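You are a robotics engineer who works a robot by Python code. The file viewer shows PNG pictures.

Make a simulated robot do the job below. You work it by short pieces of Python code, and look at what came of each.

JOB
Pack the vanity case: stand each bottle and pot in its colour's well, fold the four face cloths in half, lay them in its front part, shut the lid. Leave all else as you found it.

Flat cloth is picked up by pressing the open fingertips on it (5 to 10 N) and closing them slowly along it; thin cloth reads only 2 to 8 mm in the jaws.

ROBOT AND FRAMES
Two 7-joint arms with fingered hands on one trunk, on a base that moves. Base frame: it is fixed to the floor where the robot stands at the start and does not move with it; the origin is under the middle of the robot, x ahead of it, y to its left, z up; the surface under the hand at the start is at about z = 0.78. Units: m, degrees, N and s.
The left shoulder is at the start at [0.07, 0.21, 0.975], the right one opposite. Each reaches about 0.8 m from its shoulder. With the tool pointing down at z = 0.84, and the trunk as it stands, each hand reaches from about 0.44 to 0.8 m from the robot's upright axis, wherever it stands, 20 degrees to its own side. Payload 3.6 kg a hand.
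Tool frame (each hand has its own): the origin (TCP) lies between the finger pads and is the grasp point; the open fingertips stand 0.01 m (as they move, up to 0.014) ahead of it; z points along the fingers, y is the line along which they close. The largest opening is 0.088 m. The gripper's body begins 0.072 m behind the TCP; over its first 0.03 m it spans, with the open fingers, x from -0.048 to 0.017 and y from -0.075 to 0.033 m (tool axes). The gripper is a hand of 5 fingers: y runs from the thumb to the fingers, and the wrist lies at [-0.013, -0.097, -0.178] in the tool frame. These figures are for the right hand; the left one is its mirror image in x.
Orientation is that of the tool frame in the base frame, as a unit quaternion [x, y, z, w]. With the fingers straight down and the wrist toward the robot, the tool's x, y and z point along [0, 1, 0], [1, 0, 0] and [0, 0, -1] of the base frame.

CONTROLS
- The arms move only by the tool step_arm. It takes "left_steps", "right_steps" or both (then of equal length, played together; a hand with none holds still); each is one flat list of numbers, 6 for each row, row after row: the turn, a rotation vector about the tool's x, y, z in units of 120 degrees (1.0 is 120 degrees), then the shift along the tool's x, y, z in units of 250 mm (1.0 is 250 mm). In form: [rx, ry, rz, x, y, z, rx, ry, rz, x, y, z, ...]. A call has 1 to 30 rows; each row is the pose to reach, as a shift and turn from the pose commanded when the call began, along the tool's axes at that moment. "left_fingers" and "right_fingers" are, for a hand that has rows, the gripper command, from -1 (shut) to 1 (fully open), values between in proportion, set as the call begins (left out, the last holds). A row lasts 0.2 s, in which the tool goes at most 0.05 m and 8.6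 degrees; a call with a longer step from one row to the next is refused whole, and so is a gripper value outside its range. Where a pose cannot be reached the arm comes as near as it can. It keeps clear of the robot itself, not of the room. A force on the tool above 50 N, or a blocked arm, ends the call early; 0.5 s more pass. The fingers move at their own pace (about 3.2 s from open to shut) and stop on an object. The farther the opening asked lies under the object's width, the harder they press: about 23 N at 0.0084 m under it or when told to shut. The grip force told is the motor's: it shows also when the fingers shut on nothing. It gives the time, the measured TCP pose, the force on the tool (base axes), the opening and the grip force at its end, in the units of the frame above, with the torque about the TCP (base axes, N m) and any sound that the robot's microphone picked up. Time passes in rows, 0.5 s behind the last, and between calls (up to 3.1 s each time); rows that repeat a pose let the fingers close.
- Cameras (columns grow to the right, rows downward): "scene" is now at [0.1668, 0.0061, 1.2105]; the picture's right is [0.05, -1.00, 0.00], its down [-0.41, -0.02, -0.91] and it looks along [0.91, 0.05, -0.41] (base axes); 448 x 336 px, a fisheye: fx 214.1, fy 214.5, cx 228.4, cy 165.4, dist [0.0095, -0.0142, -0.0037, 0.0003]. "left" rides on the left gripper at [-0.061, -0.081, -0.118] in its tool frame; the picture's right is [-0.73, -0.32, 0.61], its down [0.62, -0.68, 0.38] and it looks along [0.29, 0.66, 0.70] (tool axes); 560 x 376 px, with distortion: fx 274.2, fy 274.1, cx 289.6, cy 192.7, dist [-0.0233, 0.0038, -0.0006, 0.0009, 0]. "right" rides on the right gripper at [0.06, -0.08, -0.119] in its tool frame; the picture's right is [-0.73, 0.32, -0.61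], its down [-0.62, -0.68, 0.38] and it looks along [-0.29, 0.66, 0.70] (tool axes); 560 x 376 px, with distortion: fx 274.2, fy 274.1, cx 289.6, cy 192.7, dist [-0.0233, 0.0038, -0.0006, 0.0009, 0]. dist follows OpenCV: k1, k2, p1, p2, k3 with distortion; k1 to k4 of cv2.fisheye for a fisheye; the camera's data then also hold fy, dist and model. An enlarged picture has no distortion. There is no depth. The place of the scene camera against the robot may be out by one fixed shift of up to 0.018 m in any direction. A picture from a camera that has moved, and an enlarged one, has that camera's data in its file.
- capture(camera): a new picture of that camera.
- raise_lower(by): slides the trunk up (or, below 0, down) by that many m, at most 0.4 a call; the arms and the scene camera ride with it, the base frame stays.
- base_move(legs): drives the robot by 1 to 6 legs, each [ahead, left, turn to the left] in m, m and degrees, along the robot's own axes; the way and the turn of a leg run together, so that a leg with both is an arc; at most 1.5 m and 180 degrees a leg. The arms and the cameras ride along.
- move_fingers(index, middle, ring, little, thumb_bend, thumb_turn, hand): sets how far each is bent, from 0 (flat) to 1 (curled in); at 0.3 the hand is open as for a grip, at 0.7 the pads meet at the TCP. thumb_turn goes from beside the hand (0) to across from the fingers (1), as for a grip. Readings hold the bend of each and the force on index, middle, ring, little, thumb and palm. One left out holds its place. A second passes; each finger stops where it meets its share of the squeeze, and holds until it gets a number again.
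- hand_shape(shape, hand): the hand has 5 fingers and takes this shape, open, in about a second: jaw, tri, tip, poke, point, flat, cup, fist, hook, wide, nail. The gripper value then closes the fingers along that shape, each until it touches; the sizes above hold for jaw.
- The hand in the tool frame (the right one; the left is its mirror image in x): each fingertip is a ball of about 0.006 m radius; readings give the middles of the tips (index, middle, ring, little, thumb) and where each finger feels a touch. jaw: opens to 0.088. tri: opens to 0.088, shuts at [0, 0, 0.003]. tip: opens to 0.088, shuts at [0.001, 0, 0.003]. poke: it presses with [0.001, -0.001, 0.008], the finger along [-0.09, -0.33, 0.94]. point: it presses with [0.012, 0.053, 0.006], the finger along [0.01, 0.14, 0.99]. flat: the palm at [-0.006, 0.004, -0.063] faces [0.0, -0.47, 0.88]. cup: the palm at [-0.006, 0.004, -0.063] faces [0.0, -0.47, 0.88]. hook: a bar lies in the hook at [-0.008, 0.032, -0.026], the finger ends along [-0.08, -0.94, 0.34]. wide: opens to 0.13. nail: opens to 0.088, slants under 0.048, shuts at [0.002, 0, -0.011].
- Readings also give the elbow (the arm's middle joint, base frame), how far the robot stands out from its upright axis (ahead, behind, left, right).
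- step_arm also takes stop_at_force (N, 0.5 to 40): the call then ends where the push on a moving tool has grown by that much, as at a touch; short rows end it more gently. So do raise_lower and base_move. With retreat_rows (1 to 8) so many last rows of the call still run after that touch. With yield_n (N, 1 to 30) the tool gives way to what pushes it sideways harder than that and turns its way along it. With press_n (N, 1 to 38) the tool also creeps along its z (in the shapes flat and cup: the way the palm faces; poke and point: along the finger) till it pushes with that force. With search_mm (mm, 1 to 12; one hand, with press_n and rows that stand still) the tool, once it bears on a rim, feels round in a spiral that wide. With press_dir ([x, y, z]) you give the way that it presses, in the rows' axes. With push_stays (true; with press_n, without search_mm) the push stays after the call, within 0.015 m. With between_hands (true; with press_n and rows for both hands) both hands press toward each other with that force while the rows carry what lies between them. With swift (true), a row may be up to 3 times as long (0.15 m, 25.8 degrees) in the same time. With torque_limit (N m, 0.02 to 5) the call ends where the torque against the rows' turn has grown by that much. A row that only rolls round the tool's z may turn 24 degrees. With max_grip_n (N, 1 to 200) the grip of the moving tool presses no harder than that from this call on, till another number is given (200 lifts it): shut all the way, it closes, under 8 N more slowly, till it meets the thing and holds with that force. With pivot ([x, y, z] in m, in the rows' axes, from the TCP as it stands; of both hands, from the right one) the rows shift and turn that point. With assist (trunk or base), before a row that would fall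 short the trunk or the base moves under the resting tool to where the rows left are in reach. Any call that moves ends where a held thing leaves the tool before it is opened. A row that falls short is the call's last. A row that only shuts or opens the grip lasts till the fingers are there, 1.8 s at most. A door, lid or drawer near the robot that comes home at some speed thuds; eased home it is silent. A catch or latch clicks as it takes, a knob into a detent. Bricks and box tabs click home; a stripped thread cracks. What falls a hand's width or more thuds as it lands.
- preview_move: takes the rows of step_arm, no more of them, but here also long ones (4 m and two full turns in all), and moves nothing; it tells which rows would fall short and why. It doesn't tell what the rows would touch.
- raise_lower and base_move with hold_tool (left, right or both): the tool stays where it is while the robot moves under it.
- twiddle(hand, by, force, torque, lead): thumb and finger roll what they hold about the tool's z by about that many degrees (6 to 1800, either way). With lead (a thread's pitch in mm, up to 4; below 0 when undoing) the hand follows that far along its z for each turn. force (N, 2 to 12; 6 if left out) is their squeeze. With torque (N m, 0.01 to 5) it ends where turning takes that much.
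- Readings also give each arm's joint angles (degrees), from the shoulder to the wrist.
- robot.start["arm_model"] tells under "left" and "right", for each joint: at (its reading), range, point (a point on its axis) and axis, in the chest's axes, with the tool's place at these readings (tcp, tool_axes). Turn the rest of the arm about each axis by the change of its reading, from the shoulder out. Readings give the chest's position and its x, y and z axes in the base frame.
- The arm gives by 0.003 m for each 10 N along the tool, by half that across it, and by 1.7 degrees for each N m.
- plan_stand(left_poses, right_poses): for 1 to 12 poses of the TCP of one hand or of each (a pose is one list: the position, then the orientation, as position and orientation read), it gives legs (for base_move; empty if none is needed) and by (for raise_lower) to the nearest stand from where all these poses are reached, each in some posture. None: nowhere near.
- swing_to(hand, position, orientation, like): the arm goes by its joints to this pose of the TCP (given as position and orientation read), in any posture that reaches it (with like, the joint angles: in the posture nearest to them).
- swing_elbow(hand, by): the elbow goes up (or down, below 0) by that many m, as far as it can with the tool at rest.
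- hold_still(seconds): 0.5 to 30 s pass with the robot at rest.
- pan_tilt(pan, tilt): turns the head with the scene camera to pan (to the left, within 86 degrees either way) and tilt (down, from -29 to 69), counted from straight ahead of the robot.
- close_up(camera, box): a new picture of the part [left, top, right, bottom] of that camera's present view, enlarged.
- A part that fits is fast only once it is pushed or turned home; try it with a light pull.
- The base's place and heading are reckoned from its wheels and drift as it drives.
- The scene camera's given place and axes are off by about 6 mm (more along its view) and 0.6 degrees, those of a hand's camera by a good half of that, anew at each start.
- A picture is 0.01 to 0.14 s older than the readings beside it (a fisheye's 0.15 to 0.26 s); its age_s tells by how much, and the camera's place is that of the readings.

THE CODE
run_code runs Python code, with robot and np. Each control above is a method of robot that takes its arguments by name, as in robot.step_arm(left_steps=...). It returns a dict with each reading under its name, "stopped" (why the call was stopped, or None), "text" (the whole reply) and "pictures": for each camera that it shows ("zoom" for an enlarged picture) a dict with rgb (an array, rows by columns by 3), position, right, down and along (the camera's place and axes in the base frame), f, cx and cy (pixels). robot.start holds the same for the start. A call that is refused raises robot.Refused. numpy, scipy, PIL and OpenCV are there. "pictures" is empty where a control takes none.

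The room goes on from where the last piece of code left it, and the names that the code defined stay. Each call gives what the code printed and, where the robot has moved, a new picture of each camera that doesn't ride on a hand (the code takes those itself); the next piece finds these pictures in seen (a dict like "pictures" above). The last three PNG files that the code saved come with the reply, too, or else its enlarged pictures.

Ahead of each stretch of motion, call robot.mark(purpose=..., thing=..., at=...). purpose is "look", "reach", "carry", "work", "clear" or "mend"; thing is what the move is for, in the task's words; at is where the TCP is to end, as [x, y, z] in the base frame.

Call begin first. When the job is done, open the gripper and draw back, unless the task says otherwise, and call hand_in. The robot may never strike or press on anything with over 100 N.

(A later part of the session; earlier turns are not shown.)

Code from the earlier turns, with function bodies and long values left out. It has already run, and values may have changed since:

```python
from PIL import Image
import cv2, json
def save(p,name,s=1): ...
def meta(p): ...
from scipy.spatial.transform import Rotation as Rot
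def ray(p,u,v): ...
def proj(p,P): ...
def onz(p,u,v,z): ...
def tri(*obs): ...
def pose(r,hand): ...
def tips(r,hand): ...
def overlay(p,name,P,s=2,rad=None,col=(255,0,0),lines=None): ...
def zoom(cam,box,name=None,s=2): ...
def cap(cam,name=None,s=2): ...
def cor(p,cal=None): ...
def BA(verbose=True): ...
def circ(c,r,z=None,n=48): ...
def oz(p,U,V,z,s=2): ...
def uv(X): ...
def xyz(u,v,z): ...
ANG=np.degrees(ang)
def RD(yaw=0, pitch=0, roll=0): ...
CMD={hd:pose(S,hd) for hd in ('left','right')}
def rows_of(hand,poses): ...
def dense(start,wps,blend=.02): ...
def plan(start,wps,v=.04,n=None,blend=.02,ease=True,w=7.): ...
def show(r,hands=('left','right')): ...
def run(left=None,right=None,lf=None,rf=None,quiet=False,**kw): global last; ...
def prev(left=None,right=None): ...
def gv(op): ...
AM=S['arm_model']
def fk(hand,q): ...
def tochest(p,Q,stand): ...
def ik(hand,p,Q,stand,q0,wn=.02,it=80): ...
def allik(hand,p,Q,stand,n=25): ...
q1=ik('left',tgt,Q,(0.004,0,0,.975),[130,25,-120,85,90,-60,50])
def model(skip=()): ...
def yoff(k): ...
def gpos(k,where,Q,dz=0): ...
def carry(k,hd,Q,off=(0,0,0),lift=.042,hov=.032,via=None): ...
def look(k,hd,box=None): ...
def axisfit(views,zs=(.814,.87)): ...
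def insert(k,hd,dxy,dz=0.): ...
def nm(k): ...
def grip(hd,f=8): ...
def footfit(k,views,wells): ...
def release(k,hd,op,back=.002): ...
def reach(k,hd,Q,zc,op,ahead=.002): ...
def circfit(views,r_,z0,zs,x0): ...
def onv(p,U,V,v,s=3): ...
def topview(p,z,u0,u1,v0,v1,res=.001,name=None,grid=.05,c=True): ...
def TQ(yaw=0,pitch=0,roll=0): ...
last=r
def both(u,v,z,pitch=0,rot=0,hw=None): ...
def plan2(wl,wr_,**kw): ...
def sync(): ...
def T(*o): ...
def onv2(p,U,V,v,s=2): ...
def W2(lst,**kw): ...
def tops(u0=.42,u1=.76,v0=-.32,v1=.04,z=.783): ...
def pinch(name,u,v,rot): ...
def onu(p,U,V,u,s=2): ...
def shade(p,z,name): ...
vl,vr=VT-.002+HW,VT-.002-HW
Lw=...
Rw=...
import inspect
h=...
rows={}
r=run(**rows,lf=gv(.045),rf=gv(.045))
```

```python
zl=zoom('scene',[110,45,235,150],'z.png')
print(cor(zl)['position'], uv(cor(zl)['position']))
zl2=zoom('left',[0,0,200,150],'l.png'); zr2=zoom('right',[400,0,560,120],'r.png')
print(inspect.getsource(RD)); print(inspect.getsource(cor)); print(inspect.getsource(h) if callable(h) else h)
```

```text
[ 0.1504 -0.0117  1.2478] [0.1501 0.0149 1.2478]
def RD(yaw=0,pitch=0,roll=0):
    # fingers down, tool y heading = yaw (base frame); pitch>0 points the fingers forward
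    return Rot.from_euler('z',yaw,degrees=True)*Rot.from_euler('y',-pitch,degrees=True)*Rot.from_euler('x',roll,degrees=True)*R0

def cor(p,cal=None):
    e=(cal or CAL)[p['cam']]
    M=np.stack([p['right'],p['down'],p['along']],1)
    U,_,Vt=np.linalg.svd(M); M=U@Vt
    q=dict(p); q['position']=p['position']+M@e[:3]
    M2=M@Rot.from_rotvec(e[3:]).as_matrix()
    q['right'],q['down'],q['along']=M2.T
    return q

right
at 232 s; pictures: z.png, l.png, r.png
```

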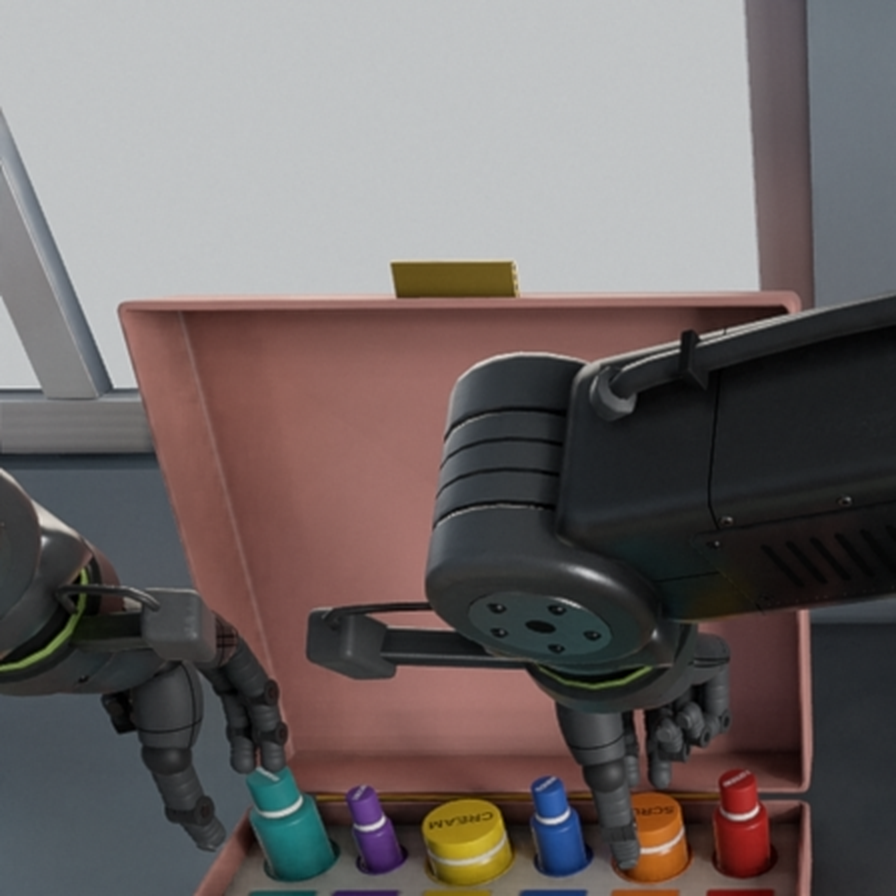

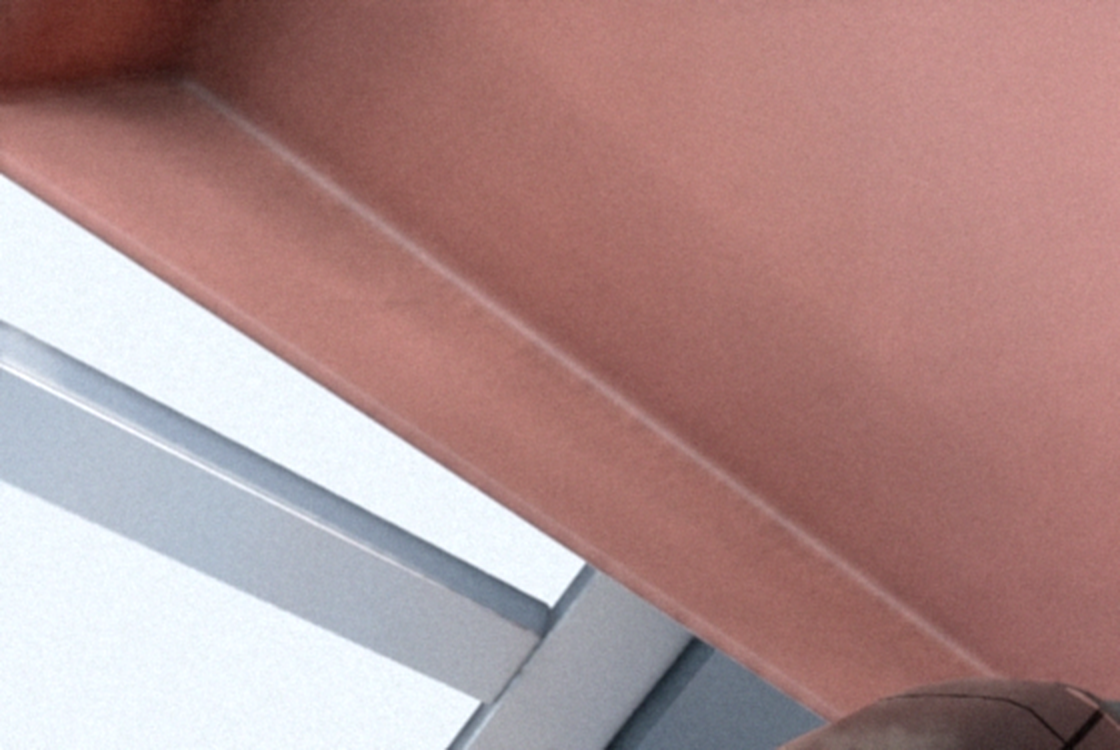

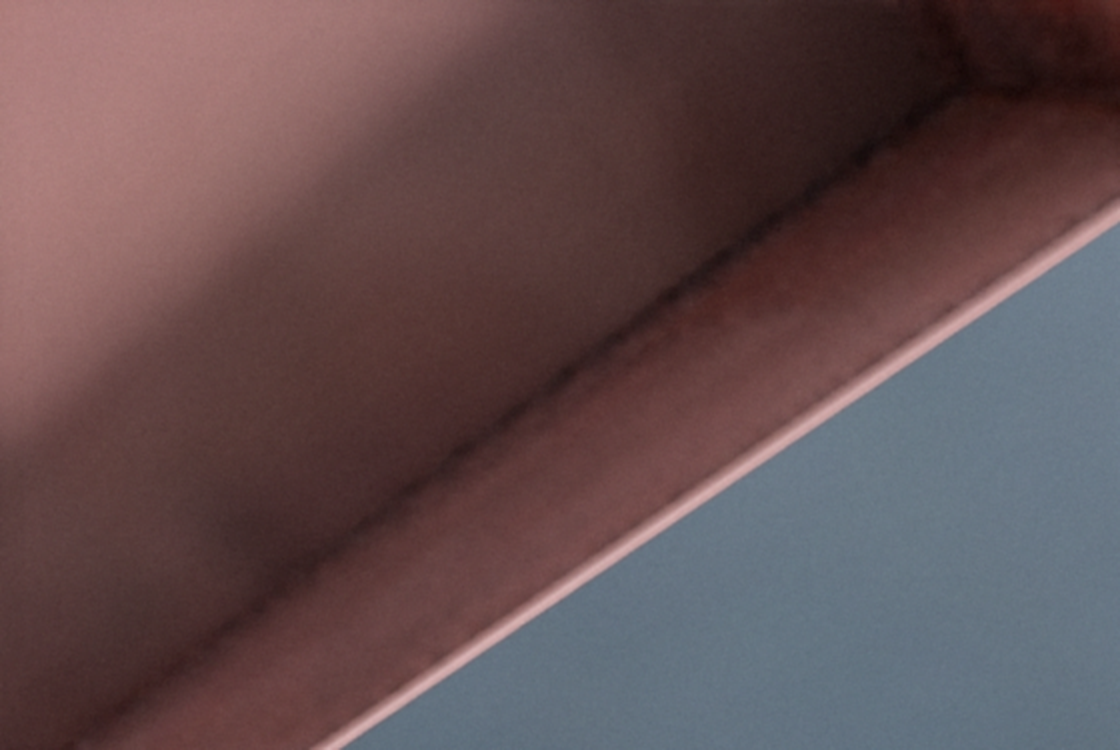

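```python
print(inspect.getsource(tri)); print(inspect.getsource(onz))
def h(p,U,V,s=2): return (p,(U+.5)/s-.5,(V+.5)/s-.5)
print('inner top-left', T((zl,181,313),(zl2,188,82)))
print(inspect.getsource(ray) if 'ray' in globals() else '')
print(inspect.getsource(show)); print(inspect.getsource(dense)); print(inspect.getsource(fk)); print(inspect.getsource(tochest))
print({k:(np.array(AM[k]['range']).tolist()) for k in AM})
```

```text
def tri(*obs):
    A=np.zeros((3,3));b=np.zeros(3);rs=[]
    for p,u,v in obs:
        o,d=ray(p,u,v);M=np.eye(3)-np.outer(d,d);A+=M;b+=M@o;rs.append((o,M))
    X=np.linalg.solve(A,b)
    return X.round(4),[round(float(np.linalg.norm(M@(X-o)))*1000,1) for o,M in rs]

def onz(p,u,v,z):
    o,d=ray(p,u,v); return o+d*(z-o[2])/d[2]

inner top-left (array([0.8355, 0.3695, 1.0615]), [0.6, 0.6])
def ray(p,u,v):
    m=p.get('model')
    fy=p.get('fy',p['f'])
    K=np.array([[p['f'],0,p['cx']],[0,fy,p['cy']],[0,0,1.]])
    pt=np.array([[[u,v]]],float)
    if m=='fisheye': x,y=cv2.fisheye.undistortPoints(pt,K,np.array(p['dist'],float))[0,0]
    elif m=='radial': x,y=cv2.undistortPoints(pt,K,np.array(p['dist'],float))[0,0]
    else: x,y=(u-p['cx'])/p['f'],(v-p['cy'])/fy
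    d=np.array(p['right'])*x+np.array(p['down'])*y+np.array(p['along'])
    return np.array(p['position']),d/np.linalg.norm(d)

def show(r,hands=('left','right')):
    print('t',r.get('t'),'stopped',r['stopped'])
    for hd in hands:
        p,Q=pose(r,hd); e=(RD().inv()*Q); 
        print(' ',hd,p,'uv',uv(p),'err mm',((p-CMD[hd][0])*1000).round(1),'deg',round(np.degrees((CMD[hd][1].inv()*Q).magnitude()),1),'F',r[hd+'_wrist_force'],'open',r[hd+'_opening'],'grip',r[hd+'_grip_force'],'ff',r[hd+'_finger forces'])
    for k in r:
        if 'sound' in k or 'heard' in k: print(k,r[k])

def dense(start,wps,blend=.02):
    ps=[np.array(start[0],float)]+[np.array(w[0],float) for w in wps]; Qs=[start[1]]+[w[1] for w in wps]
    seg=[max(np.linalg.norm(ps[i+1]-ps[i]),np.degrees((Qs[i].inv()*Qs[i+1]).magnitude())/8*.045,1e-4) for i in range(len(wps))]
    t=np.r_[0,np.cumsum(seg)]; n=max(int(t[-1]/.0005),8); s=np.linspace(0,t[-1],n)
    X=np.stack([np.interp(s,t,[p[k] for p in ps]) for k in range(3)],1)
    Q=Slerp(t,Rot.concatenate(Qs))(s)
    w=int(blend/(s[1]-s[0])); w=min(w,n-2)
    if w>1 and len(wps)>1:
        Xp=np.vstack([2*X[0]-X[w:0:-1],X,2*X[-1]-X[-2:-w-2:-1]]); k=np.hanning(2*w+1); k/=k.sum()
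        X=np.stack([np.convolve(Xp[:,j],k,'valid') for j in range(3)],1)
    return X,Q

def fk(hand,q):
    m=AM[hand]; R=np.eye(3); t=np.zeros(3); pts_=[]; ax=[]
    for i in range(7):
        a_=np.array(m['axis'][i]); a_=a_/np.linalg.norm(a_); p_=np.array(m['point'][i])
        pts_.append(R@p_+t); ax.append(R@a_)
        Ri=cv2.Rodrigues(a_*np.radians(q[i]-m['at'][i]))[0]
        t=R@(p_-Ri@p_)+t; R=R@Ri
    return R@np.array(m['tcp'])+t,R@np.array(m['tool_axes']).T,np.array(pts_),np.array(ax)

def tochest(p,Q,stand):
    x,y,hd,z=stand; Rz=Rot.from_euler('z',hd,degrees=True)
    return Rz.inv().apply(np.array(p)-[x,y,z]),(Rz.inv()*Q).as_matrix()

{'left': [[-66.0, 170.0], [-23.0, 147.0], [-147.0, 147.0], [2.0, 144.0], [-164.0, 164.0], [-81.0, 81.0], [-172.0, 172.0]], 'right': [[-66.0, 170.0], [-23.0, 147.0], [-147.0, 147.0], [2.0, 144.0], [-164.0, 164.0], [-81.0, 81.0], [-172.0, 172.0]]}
at 232 s; pictures: none, as the robot has not moved
```

```python
from scipy.optimize import least_squares
def lidpt(x,a,b,v,th=None):
    hu,hz,th0,L,D,vl_,vr_,tw,yw=x
    t_=np.radians(th0 if th is None else th)
    # a along the lid from hinge, b outwards (up when shut)
    u=hu-a*np.cos(t_)+b*np.sin(t_); z=hz+a*np.sin(t_)+b*np.cos(t_)
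    c,s=np.cos(np.radians(yw)),np.sin(np.radians(yw)); du,dv=u-hu,v-.2065
    return xyz(hu+c*du-s*dv,.2065+s*du+c*dv,z)
def px(p,X): return (proj(cor(p),X)+.5)*2-.5
def dline(p,A,B,U):
    P=px(p,[A+(B-A)*s for s in (.3,.9)]); d=P[1]-P[0]; d/=np.linalg.norm(d); w=np.array(U)-P[0]; return d[0]*w[1]-d[1]*w[0]
def res(x):
    hu,hz,th,L,D,vl_,vr_,tw,yw=x; r=[]
    P=lambda a,b,v: lidpt(x,a,b,v)
    r+=list(px(zl,P(L,0,vl_))[0]-[118,305]); r+=list(px(zl,P(L,0,vr_))[0]-[801,293])
    r+=list(px(zl,P(0,0,vr_))[0]-[811,792])
    r+=list(px(zl,P(tw,D-tw,vl_-tw))[0]-[293,752])
    r+=[dline(zl,P(0,D-tw,vl_-tw),P(L,D-tw,vl_-tw),(183,325))]
    r+=list((px(zl2,P(L-tw,D-tw,vl_-tw))[0]-[188,82])/4)
    r+=list((px(zr2,P(L-tw,D-tw,vr_+tw))[0]-[968,88])/4)
    for U in ((0,175),(828,720)): r.append(dline(zl2,P(0,0,vl_),P(L,0,vl_),U)/4)
    for U in ((345,750),(1120,222)): r.append(dline(zr2,P(0,0,vr_),P(L,0,vr_),U)/4)
    r.append(dline(zl2,P(0,D-tw,vl_-tw),P(L,D-tw,vl_-tw),(995,675))/4)
    r.append(dline(zr2,P(0,D-tw,vr_+tw),P(L,D-tw,vr_+tw),(150,695))/4)
    r+=[(hu-.730)*1000,(hz-.8265)*1000,(L-.257)*600,(tw-.005)*2000,yw*2]
    return np.array(r)
s=least_squares(res,[.73,.8265,103,.256,.06,.37,.045,.005,0]); LX=s.x; print(LX.round(4)); print(s.fun.round(1))
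hu,hz,th,L,D,vl_,vr_,tw,yw=LX
print('rim top',uv(lidpt(LX,L,0,.2065)),'back top',uv(lidpt(LX,L,D,.2065)))
# tab: intersect rays with planes b=const
for b in (0,.005,.01,.02,.03):
    out=[]
    for U in ((391,262),(515,262),(397,297),(519,297)):
        f=least_squares(lambda y:px(zl,lidpt(LX,y[0],b,y[1]))[0]-U,[.27,.2]); out.append(f.x.round(4).tolist())
    print(b,out)
P=lambda a,b,v: lidpt(LX,a,b,v)
ln=[[P(0,0,vl_),P(L,0,vl_),P(L,0,vr_),P(0,0,vr_),P(0,0,vl_)],[P(0,D,vl_),P(L,D,vl_),P(L,D,vr_),P(0,D,vr_),P(0,D,vl_)]]
overlay(cor(zl),'o.png',None,lines=ln)
zt=zoom('scene',[150,55,182,75],'z.png')
```

```text
[  0.7324   0.8271 102.4135   0.259    0.0562   0.3729   0.0422   0.0047   0.4571]
[-2.5 -3.6 -2.1  3.9  0.3 -1.8 -1.2  2.4 -0.5 -4.4 -5.  -5.8  3.1 -2.   0.2 -0.9 -1.6  0.4  0.3  2.4  0.6  1.2 -0.5  0.9]
rim top [0.7881 0.2069 1.08  ] back top [0.843  0.2074 1.0679]
0 [[0.275, 0.2366], [0.2746, 0.1775], [0.2601, 0.2366], [0.2598, 0.1777]]
0.005 [[0.2749, 0.2383], [0.2745, 0.1787], [0.2599, 0.2383], [0.2596, 0.1789]]
0.01 [[0.2748, 0.2399], [0.2745, 0.1799], [0.2597, 0.2399], [0.2594, 0.1801]]
0.02 [[0.2746, 0.2432], [0.2743, 0.1823], [0.2593, 0.2432], [0.259, 0.1825]]
0.03 [[0.2745, 0.2465], [0.2741, 0.1846], [0.2589, 0.2465], [0.2586, 0.1849]]
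at 232 s; pictures: o.png, z.png
```

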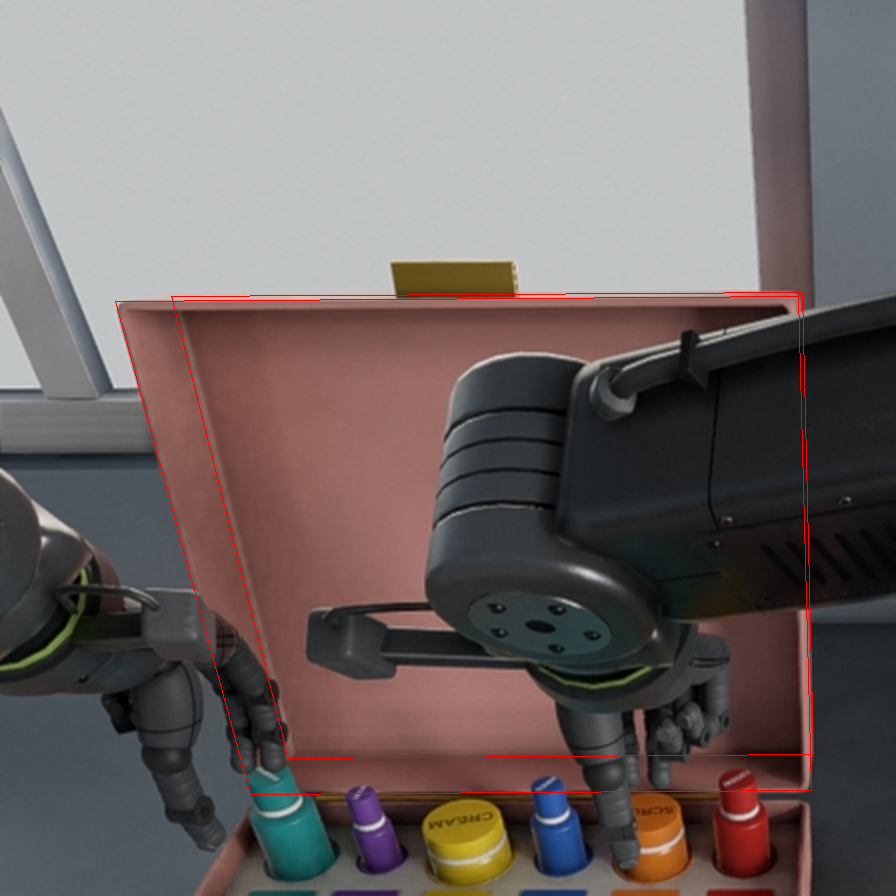

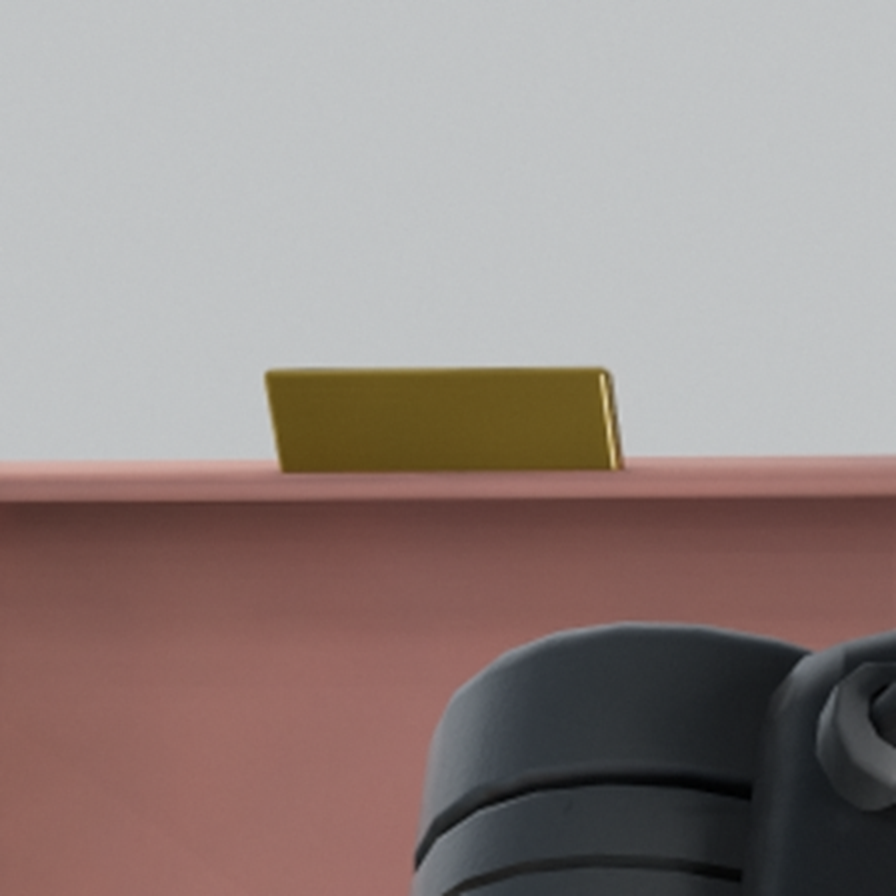

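```python
last=robot.hold_still(seconds=0.5) if False else last
def LQ(pitch,tilt):
    # tool turned about its own y so that the hand body leans to the left
    return TQ(0,pitch)*Rot.from_euler('y',-tilt,degrees=True)
print('check tool z with tilt 20 (uv):',np.round(Rot.from_euler('z',-ANG,degrees=True).apply(LQ(0,20).apply([0,0,1])),2))
q_now=last['left_joint angles']; print(q_now)
TH0=LX[2]
def arc(p0,p1,tilt,ths,a=.27,b=.003,v=.207):
    return [(lidpt(LX,a,b,v,t_),LQ(p1+(p0-p1)*t_/TH0,tilt)) for t_ in ths]
for bx,by,bz in ((.10,0,1.055),(.12,0,1.055),(.12,0,1.13),(.10,-.03,1.1)):
  for p0,p1,tilt in ((0,78,0),(0,78,20),(6,78,20),(6,78,35)):
    q=q_now; out=[]
    for P_,Q_ in arc(p0,p1,tilt,[TH0,80,60,40,20,0]):
        q,e,m,el=ik('left',P_,Q_,(bx+.003,by,0,bz),q); out.append((e,m))
        if len(out)==1: q1=q
    print((bx,by,bz),(p0,p1,tilt),out,q1,q,el)
```

```text
check tool z with tilt 20 (uv): [ 0.   -0.34 -0.94]
[106.3, 39.5, -107.7, 81.1, 82.3, -53.6, 36.8]
(0.1, 0, 1.055) (0, 78, 0) [(np.float64(4.0), 7), (np.float64(0.0), 17), (np.float64(0.0), 12), (np.float64(70.4), 0), (np.float64(99.4), 0), (np.float64(0.0), 16)] [110.  -5. -84.  13.  85. -74.   9.] [ -10.   45.  -50.  128. -106.  -57.  114.] [0.15 0.41 0.82]
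(0.1, 0, 1.055) (0, 78, 20) [(np.float64(0.0), 9), (np.float64(0.0), 25), (np.float64(0.0), 17), (np.float64(67.4), 0), (np.float64(55.6), 0), (np.float64(0.0), 19)] [108.   1. -77.  14.  96. -72.  10.] [   9.   61.  -67.  125. -108.  -58.  140.] [0.21 0.46 0.89]
(0.1, 0, 1.055) (6, 78, 20) [(np.float64(0.0), 18), (np.float64(0.0), 28), (np.float64(0.0), 15), (np.float64(69.7), 0), (np.float64(48.1), 0), (np.float64(0.0), 19)] [106.  14. -82.  40.  95. -63.  23.] [   9.   61.  -67.  125. -108.  -58.  140.] [0.21 0.46 0.89]
(0.1, 0, 1.055) (6, 78, 35) [(np.float64(0.0), 20), (np.float64(0.0), 36), (np.float64(0.0), 19), (np.float64(0.0), 1), (np.float64(0.0), 3), (np.float64(0.0), 24)] [100.  17. -72.  41. 100. -61.  22.] [-26.  15.  -0. 120. -36.  40.  66.] [0.07 0.29 0.78]
(0.12, 0, 1.055) (0, 78, 0) [(np.float64(0.0), 9), (np.float64(0.0), 16), (np.float64(0.0), 10), (np.float64(99.9), 0), (np.float64(135.9), 0), (np.float64(0.0), 14)] [113.   6. -95.  37.  93. -72.  22.] [ -13.   46.  -51.  130. -108.  -58.  114.] [0.16 0.41 0.83]
(0.12, 0, 1.055) (0, 78, 20) [(np.float64(0.0), 13), (np.float64(0.0), 26), (np.float64(0.0), 12), (np.float64(125.6), 0), (np.float64(94.3), 0), (np.float64(0.0), 17)] [108.  14. -86.  40. 100. -68.  24.] [   6.   62.  -68.  127. -109.  -60.  138.] [0.22 0.47 0.89]
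(0.12, 0, 1.055) (6, 78, 20) [(np.float64(0.0), 19), (np.float64(0.0), 28), (np.float64(0.0), 11), (np.float64(128.1), 0), (np.float64(86.1), 0), (np.float64(0.0), 17)] [107.  20. -84.  52.  94. -62.  30.] [   6.   62.  -68.  127. -110.  -60.  139.] [0.22 0.47 0.89]
(0.12, 0, 1.055) (6, 78, 35) [(np.float64(0.0), 22), (np.float64(0.0), 36), (np.float64(0.0), 14), (np.float64(40.9), 0), (np.float64(1.5), 0), (np.float64(0.0), 12)] [100.  23. -75.  53. 100. -59.  29.] [  22.   67.  -81.  122. -117.  -61.  160.] [0.25 0.48 0.92]
(0.12, 0, 1.13) (0, 78, 0) [(np.float64(0.0), 15), (np.float64(0.0), 18), (np.float64(0.0), 7), (np.float64(109.0), 0), (np.float64(0.0), 2), (np.float64(0.0), 17)] [107.  13. -96.  52.  86. -66.  31.] [ -11.   42.  -55.  113. -116.  -64.  126.] [0.16 0.4  0.89]
(0.12, 0, 1.13) (0, 78, 20) [(np.float64(0.0), 20), (np.float64(0.0), 29), (np.float64(0.0), 9), (np.float64(71.0), 0), (np.float64(0.0), 5), (np.float64(0.0), 15)] [101.  20. -85.  53.  94. -61.  30.] [   7.   54.  -73.  111. -117.  -66.  147.] [0.22 0.44 0.93]
(0.12, 0, 1.13) (6, 78, 20) [(np.float64(0.0), 25), (np.float64(0.0), 31), (np.float64(0.0), 8), (np.float64(65.3), 0), (np.float64(0.0), 5), (np.float64(0.0), 15)] [ 99.  24. -84.  62.  87. -56.  35.] [   7.   54.  -73.  111. -117.  -66.  147.] [0.22 0.44 0.93]
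(0.12, 0, 1.13) (6, 78, 35) [(np.float64(0.0), 29), (np.float64(0.0), 38), (np.float64(0.0), 13), (np.float64(0.0), 2), (np.float64(0.0), 12), (np.float64(0.0), 31)] [ 92.  27. -75.  61.  95. -52.  31.] [-27.  17.  -5. 106. -25.  50.  50.] [0.08 0.3  0.85]
(0.1, -0.03, 1.1) (0, 78, 0) [(np.float64(0.0), 12), (np.float64(0.0), 19), (np.float64(0.0), 11), (np.float64(103.1), 0), (np.float64(23.1), 0), (np.float64(0.0), 19)] [108.  10. -93.  38.  89. -69.  19.] [ -10.   48.  -51.  119. -111.  -62.  126.] [0.15 0.39 0.88]
(0.1, -0.03, 1.1) (0, 78, 20) [(np.float64(0.0), 15), (np.float64(0.0), 29), (np.float64(0.0), 14), (np.float64(40.7), 0), (np.float64(0.0), 3), (np.float64(0.0), 16)] [103.  15. -83.  37.  98. -66.  19.] [   9.   61.  -70.  115. -114.  -65.  150.] [0.21 0.44 0.93]
(0.1, -0.03, 1.1) (6, 78, 20) [(np.float64(0.0), 22), (np.float64(0.0), 32), (np.float64(0.0), 13), (np.float64(38.4), 0), (np.float64(0.0), 4), (np.float64(0.0), 17)] [101.  22. -82.  50.  93. -59.  24.] [   9.   61.  -70.  115. -114.  -64.  150.] [0.21 0.44 0.93]
(0.1, -0.03, 1.1) (6, 78, 35) [(np.float64(0.0), 23), (np.float64(0.0), 40), (np.float64(0.0), 18), (np.float64(0.0), 5), (np.float64(0.0), 11), (np.float64(0.0), 34)] [ 95.  24. -72.  48. 100. -58.  21.] [-25.  20.  -1. 109. -25.  47.  57.] [0.07 0.28 0.83]
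at 232 s; pictures: none, as the robot has not moved
```

```python
def arc2(p0,p1,t0,t1,ths,a=.27,b=.003,v=.207,off=(0,0,0)):
    return [(lidpt(LX,a,b,v,t_)-np.array(off),LQ(p1+(p0-p1)*t_/TH0,t1+(t0-t1)*t_/TH0)) for t_ in ths]
ths=np.linspace(TH0,0,18)
for off in ((.08,0,0),(.10,0,0),(.10,-.03,.05)):
  for prm in ((6,78,20,20),(6,76,35,35),(10,74,45,35),(10,70,50,45)):
    A=arc2(*prm,ths,off=off)
    pre=plan(CMD['left'],[(xyz(.62,.26,1.05),LQ(5,15)),(A[0][0]+[0,0,.04],A[0][1]),A[0]],n=9)
    t_=prev(left=pre+A)
    print(off,prm,t_[:420].replace('\n',' | '))
```

```text
(0.08, 0, 0) (6, 78, 20, 20) left hand would fall short: row 7, 8, 21, 22, 23, 24, 25, 26, 27 (row 7: the arm is stretched; short by 0.004 m and 0.0 degrees; another posture of the arm reaches the last pose; with assist the robot looks for a place from which the rows are in reach) | left fingertips at the last pose, as now bent (base frame): [[0.417, 0.111, 0.858], [0.424, 0.124, 0.856], [0.381, 0.163, 0.831], [0.381, 0.174, 0.831], [0.407, 0.12, 
(0.08, 0, 0) (6, 76, 35, 35) left hand would fall short: row 7, 8 (row 7: the arm is stretched; short by 0.004 m and 0.0 degrees; another posture of the arm reaches the last pose; with assist the robot looks for a place from which the rows are in reach) | left fingertips at the last pose, as now bent (base frame): [[0.416, 0.112, 0.858], [0.425, 0.122, 0.855], [0.392, 0.169, 0.83], [0.396, 0.18, 0.829], [0.406, 0.12, 0.8]]
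(0.08, 0, 0) (10, 74, 45, 35) every row is in reach | left fingertips at the last pose, as now bent (base frame): [[0.417, 0.111, 0.858], [0.426, 0.121, 0.854], [0.392, 0.169, 0.831], [0.396, 0.18, 0.83], [0.405, 0.12, 0.8]]
(0.08, 0, 0) (10, 70, 50, 45) every row is in reach | left fingertips at the last pose, as now bent (base frame): [[0.418, 0.112, 0.858], [0.428, 0.12, 0.853], [0.401, 0.171, 0.83], [0.405, 0.181, 0.828], [0.402, 0.12, 0.801]]
(0.1, 0, 0) (6, 78, 20, 20) left hand would fall short: row 20, 21, 22, 23, 24, 25, 26, 27 (row 20: joint 4 at its end (1 is at the shoulder); short by 0.023 m and 3.0 degrees; another posture of the arm reaches the last pose; with assist the robot looks for a place from which the rows are in reach) | left fingertips at the last pose, as now bent (base frame): [[0.397, 0.112, 0.858], [0.404, 0.124, 0.856], [0.361, 0.163, 0.832], [0.361, 0.174, 0.
(0.1, 0, 0) (6, 76, 35, 35) left hand would fall short: row 21, 22, 23 (row 21: joint 4 at its end (1 is at the shoulder); short by 0.006 m and 1.0 degrees; another posture of the arm reaches the last pose; with assist the robot looks for a place from which the rows are in reach) | left fingertips at the last pose, as now bent (base frame): [[0.396, 0.112, 0.858], [0.405, 0.122, 0.855], [0.372, 0.169, 0.83], [0.376, 0.18, 0.829], [0.386, 0.12, 0.
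(0.1, 0, 0) (10, 74, 45, 35) every row is in reach | left fingertips at the last pose, as now bent (base frame): [[0.397, 0.112, 0.858], [0.406, 0.121, 0.854], [0.372, 0.169, 0.831], [0.376, 0.18, 0.83], [0.385, 0.12, 0.8]]
(0.1, 0, 0) (10, 70, 50, 45) every row is in reach | left fingertips at the last pose, as now bent (base frame): [[0.398, 0.112, 0.858], [0.408, 0.12, 0.853], [0.381, 0.171, 0.83], [0.385, 0.181, 0.828], [0.382, 0.12, 0.801]]
(0.1, -0.03, 0.05) (6, 78, 20, 20) left hand would fall short: row 20, 21, 22, 23, 24, 25 (row 20: joint 4 at its end (1 is at the shoulder); short by 0.017 m and 2.0 degrees; another posture of the arm reaches the last pose; with assist the robot looks for a place from which the rows are in reach) | left fingertips at the last pose, as now bent (base frame): [[0.397, 0.142, 0.808], [0.404, 0.154, 0.806], [0.361, 0.193, 0.782], [0.361, 0.204, 0.781], [0
(0.1, -0.03, 0.05) (6, 76, 35, 35) every row is in reach | left fingertips at the last pose, as now bent (base frame): [[0.396, 0.142, 0.808], [0.405, 0.152, 0.805], [0.372, 0.199, 0.78], [0.375, 0.21, 0.779], [0.386, 0.15, 0.75]]
(0.1, -0.03, 0.05) (10, 74, 45, 35) every row is in reach | left fingertips at the last pose, as now bent (base frame): [[0.397, 0.141, 0.808], [0.406, 0.151, 0.804], [0.372, 0.199, 0.781], [0.375, 0.21, 0.78], [0.385, 0.15, 0.75]]
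(0.1, -0.03, 0.05) (10, 70, 50, 45) every row is in reach | left fingertips at the last pose, as now bent (base frame): [[0.397, 0.142, 0.808], [0.408, 0.15, 0.803], [0.381, 0.201, 0.78], [0.385, 0.211, 0.778], [0.382, 0.15, 0.751]]
at 232 s; pictures: scene
```

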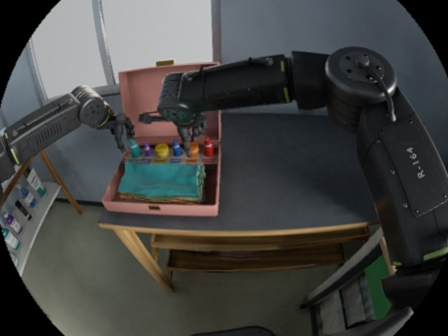

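```python
OFF=np.array([.09,0,0]); PRM=(6,76,42,36)
A=arc2(*PRM,ths,off=OFF)
Pg,Qg=A[0]; Ppre=Pg-Qg.apply([0,0,.042])
print('pre (before drive) uv',uv(Ppre),'grasp after',uv(Pg+OFF))
wl=[(xyz(.625,.285,1.0),LQ(3,16)),(xyz(.66,.245,1.09),LQ(5,34)),(Ppre,Qg)]
wr=[(xyz(.575,.07,.965),TQ(4,6)),(xyz(.52,-.11,.975),TQ(15,18))]
mv=plan2(wl,wr,v=.04,blend=.04); print(len(mv['left']))
print(prev(**mv)[:600])
print(prev(left=mv['left']+A)[:300] if len(mv['left'])+len(A)<=30 else 'long')
q=last['right_joint angles']
for P_,Q_ in mv['right']:
    q,e,m,el=ik('right',P_,Q_,(.003,0,0,1.055),q)
print(q,e,m,'elbow uv after drive',uv(el+OFF))
```

```text
pre (before drive) uv [0.7015 0.2198 1.1211] grasp after [0.7934 0.2075 1.0901]
8
every row is in reach
left fingertips at the last pose, as now bent (base frame): [[0.757, 0.08, 1.124], [0.759, 0.09, 1.114], [0.731, 0.14, 1.139], [0.732, 0.151, 1.136], [0.701, 0.096, 1.114]]
right fingertips at the last pose, as now bent (base frame): [[0.521, -0.191, 0.98], [0.522, -0.205, 0.98], [0.476, -0.223, 1.017], [0.475, -0.233, 1.023], [0.467, -0.202, 0.963]]
every row is in reach
left fingertips at the last pose, as now bent (base frame): [[0.406, 0.112, 0.858], [0.415, 0.121, 0.855], [0.383, 0.169, 0.83], [0.387, 0.18, 0.829], [0.396, 0.12, 0.8]]
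[107.  67. -95. 135.  51. -70.  71.] 0.0 9 elbow uv after drive [ 0.3798 -0.4197  1.09  ]
at 232 s; pictures: scene
```

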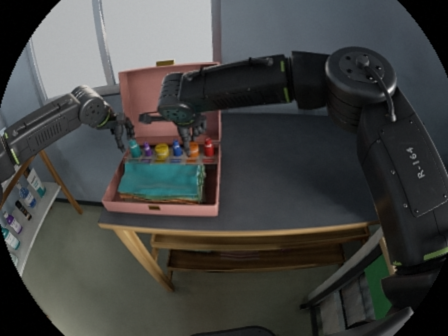

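```python
robot.mark(purpose='reach',thing='lid',at=[float(x) for x in Pg+OFF])
mv=plan2(wl,wr,v=.04,blend=.04,n=9)
r=run(**mv,lf=gv(.036))
print(r['left_joint angles'],r['right_joint angles'],'elbows',uv(r['left_elbow']),uv(r['right_elbow']),r['stands out'],r['chest position'])
pl1=cap('left','l.png'); pr1=cap('right','r.png'); ps=cap('scene','s.png')
```

```text
Traceback (most recent call last):
  File "code102", line 2, in <module>
    mv=plan2(wl,wr,v=.04,blend=.04,n=9)
  File "code42", line 9, in plan2
    return dict(left=plan(CMD['left'],wl,n=n,**kw),right=plan(CMD['right'],wr_,n=n,**kw))
                     ~~~~^^^^^^^^^^^^^^^^^^^^^^^^^
TypeError: plan() got multiple values for keyword argument 'n'
at 232 s; pictures: none, as the robot has not moved
```

```python
mv=dict(left=plan(CMD['left'],wl,blend=.04,n=9),right=plan(CMD['right'],wr,blend=.04,n=9))
r=run(**mv,lf=gv(.036))
print(r['left_joint angles'],r['right_joint angles'],'elbows',uv(r['left_elbow']),uv(r['right_elbow']),r['stands out'],r['chest position'])
pl1=cap('left','l.png'); pr1=cap('right','r.png'); ps=cap('scene','s.png')
```

```text
t 234.9 stopped None
  left [0.7305 0.0908 1.119 ] uv [0.7031 0.2179 1.119 ] err mm [ 1.3 -2.1 -2.1] deg 0.4 F [-2.3, 1.7, 2.8] open 0.0343 grip 0.1 ff [0.1, 0.1, 0.1, 0.0, 0.0, 0.0]
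  right [ 0.4941 -0.2006  0.9745] uv [ 0.5217 -0.1105  0.9745] err mm [ 1.6 -0.8 -0.5] deg 0.6 F [-0.5, 0.9, -0.9] open 0.045 grip 0.0 ff [0.0, 0.0, 0.1, 0.0, 0.1, 0.1]
[107.7, 8.7, -92.2, 12.5, 135.0, -65.5, 3.3] [133.5, 63.4, -124.6, 134.9, 52.6, -60.4, 79.4] elbows [0.3182 0.2885 1.147 ] [ 0.2773 -0.432   1.152 ] [0.79, 0.27, 0.3, 0.54] [0.0034, -0.0007, 1.0543]
at 235 s; pictures: scene, l.png, r.png, s.png
```

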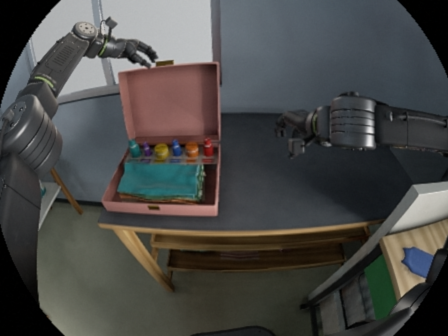

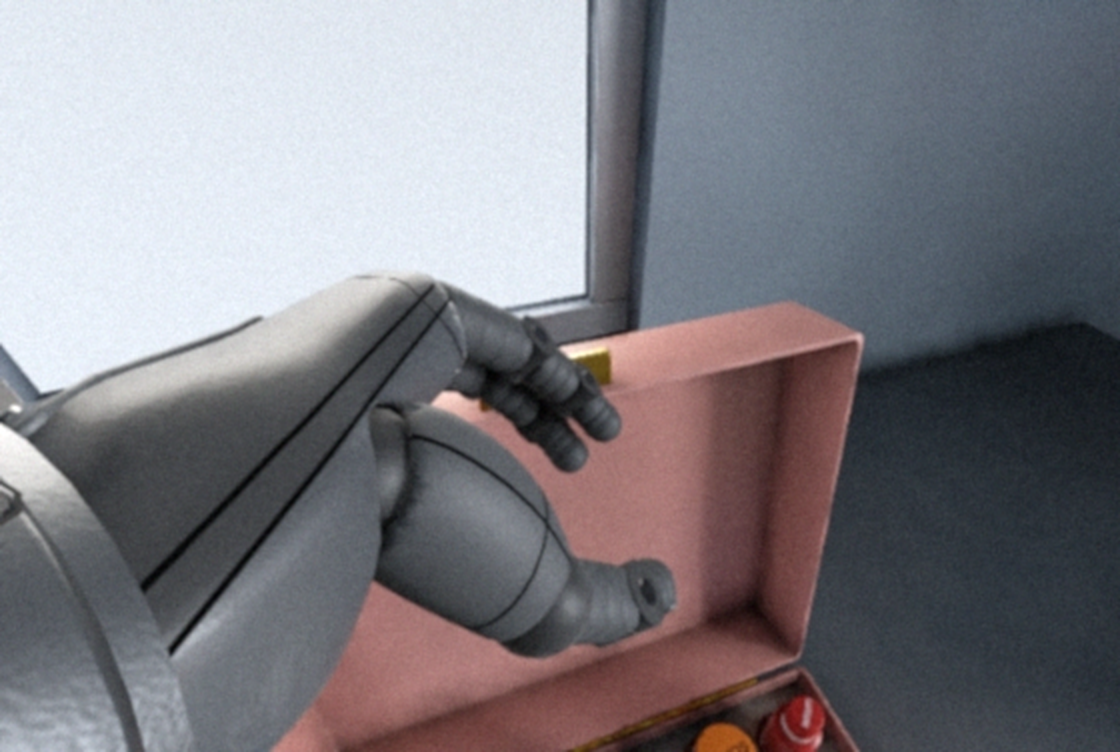

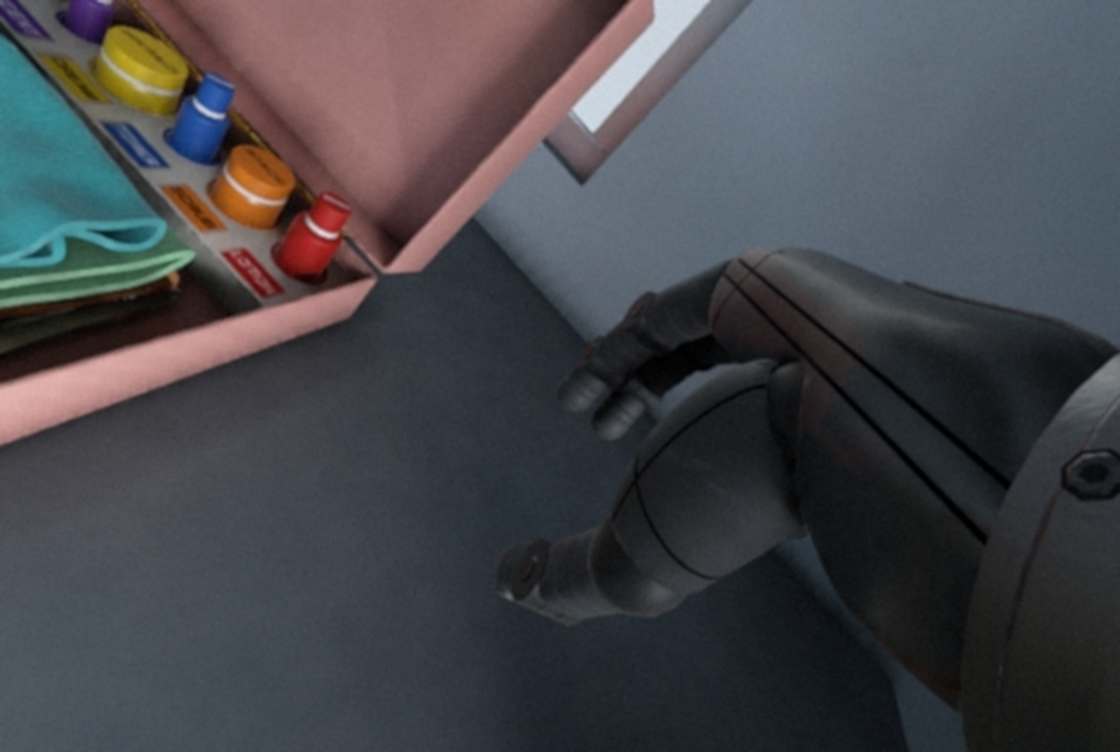

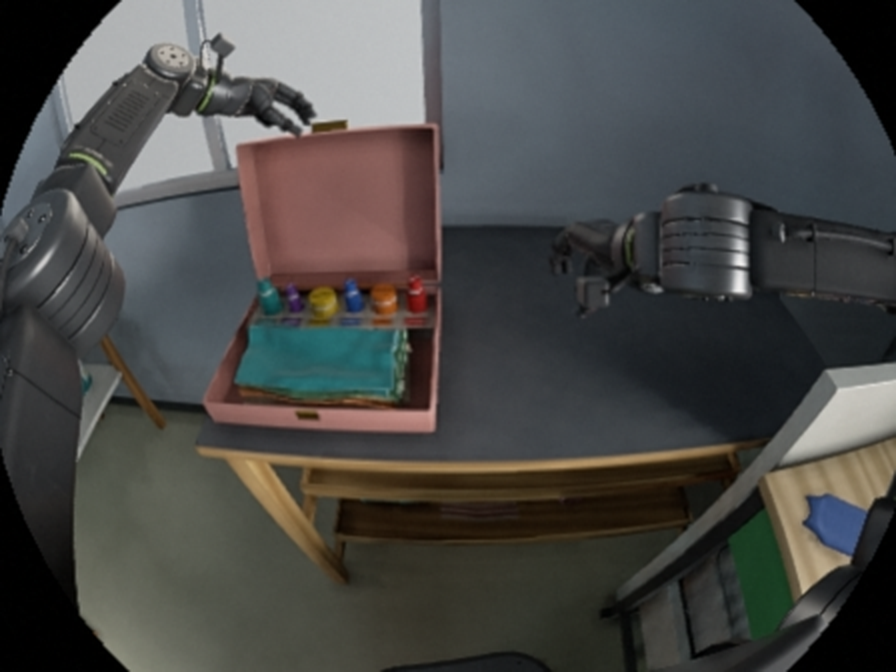

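```python
zs=zoom('right',[0,60,150,210],'r.png')
zl3=zoom('left',[220,130,450,230],'l.png')
zc=zoom('scene',[100,140,225,230],'z.png')
print(zs['rgb'].shape,zl3['rgb'].shape)
```

```text
(375, 560, 3) (375, 560, 3)
at 235 s; pictures: r.png, l.png, z.png
```

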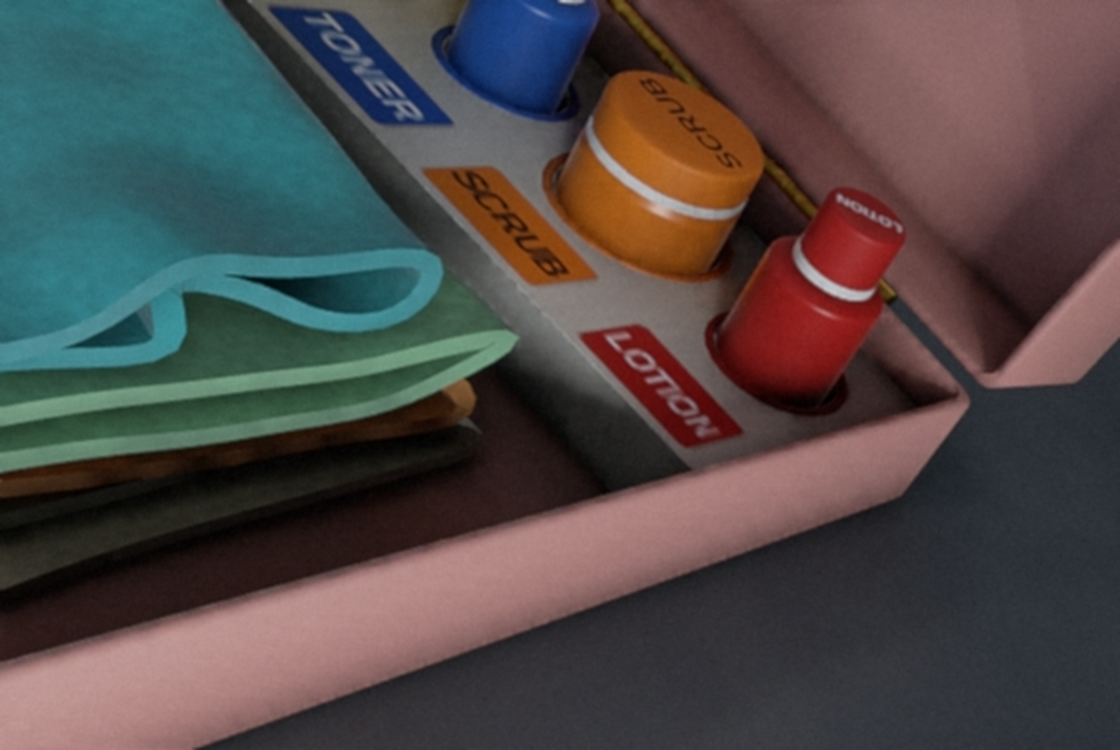

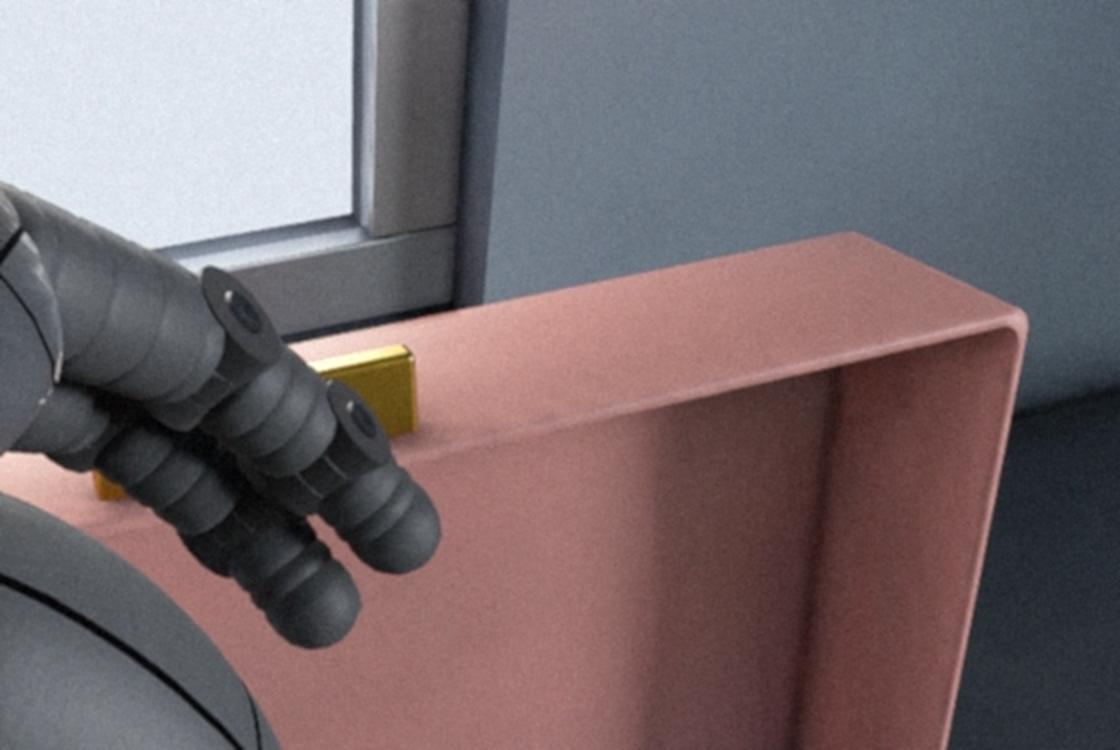

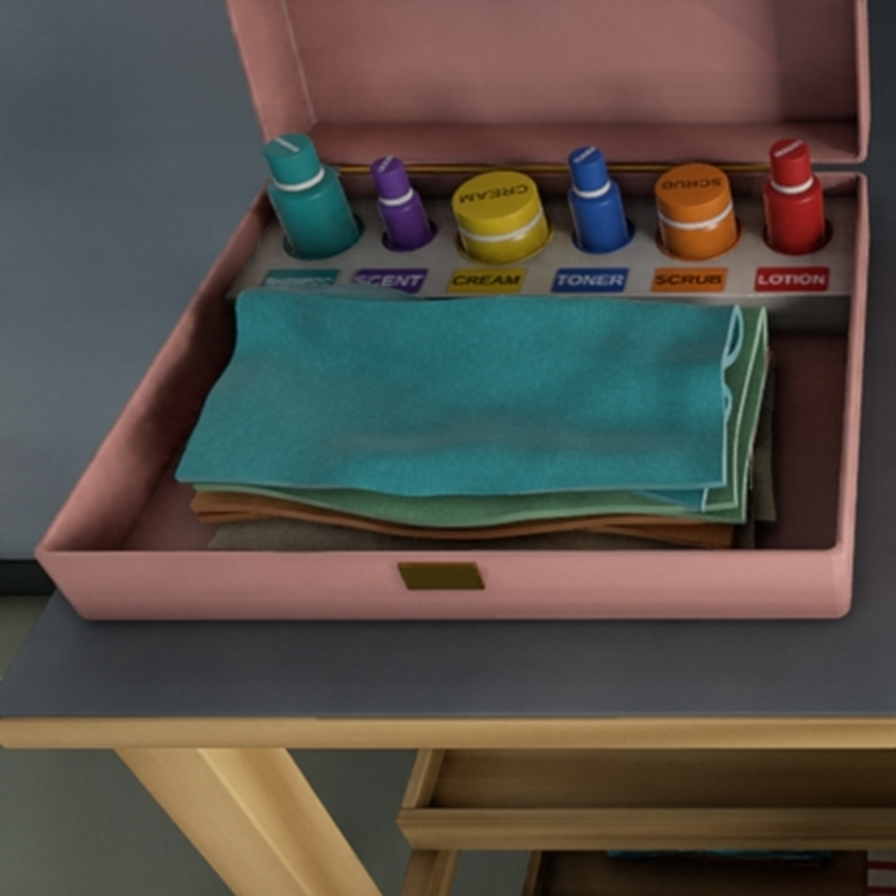

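```python
za=zoom('scene',[112,158,162,208],'z.png')
zb=zoom('scene',[118,160,208,205],'z2.png')
im=zb['rgb'].astype(float); g=im[...,1]-0*im[...,0]
m=(im[...,2]>im[...,0]+25)
lo,hi=np.percentile(g[m],[1,99]); e=np.clip((cv2.GaussianBlur(g,(0,0),1.2)-lo)/(hi-lo),0,1)*255
Image.fromarray(e.astype(np.uint8)).resize((896,896),Image.LANCZOS).save('e.png')
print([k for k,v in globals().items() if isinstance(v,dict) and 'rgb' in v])
```

```text
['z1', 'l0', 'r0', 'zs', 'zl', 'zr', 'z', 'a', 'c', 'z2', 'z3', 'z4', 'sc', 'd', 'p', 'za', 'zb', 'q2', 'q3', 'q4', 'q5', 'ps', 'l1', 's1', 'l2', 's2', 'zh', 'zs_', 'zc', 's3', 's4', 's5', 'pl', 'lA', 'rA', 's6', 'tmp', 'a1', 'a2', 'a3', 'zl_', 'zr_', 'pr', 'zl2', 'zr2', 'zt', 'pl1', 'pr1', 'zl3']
at 235 s; pictures: z.png, z2.png, e.png
```

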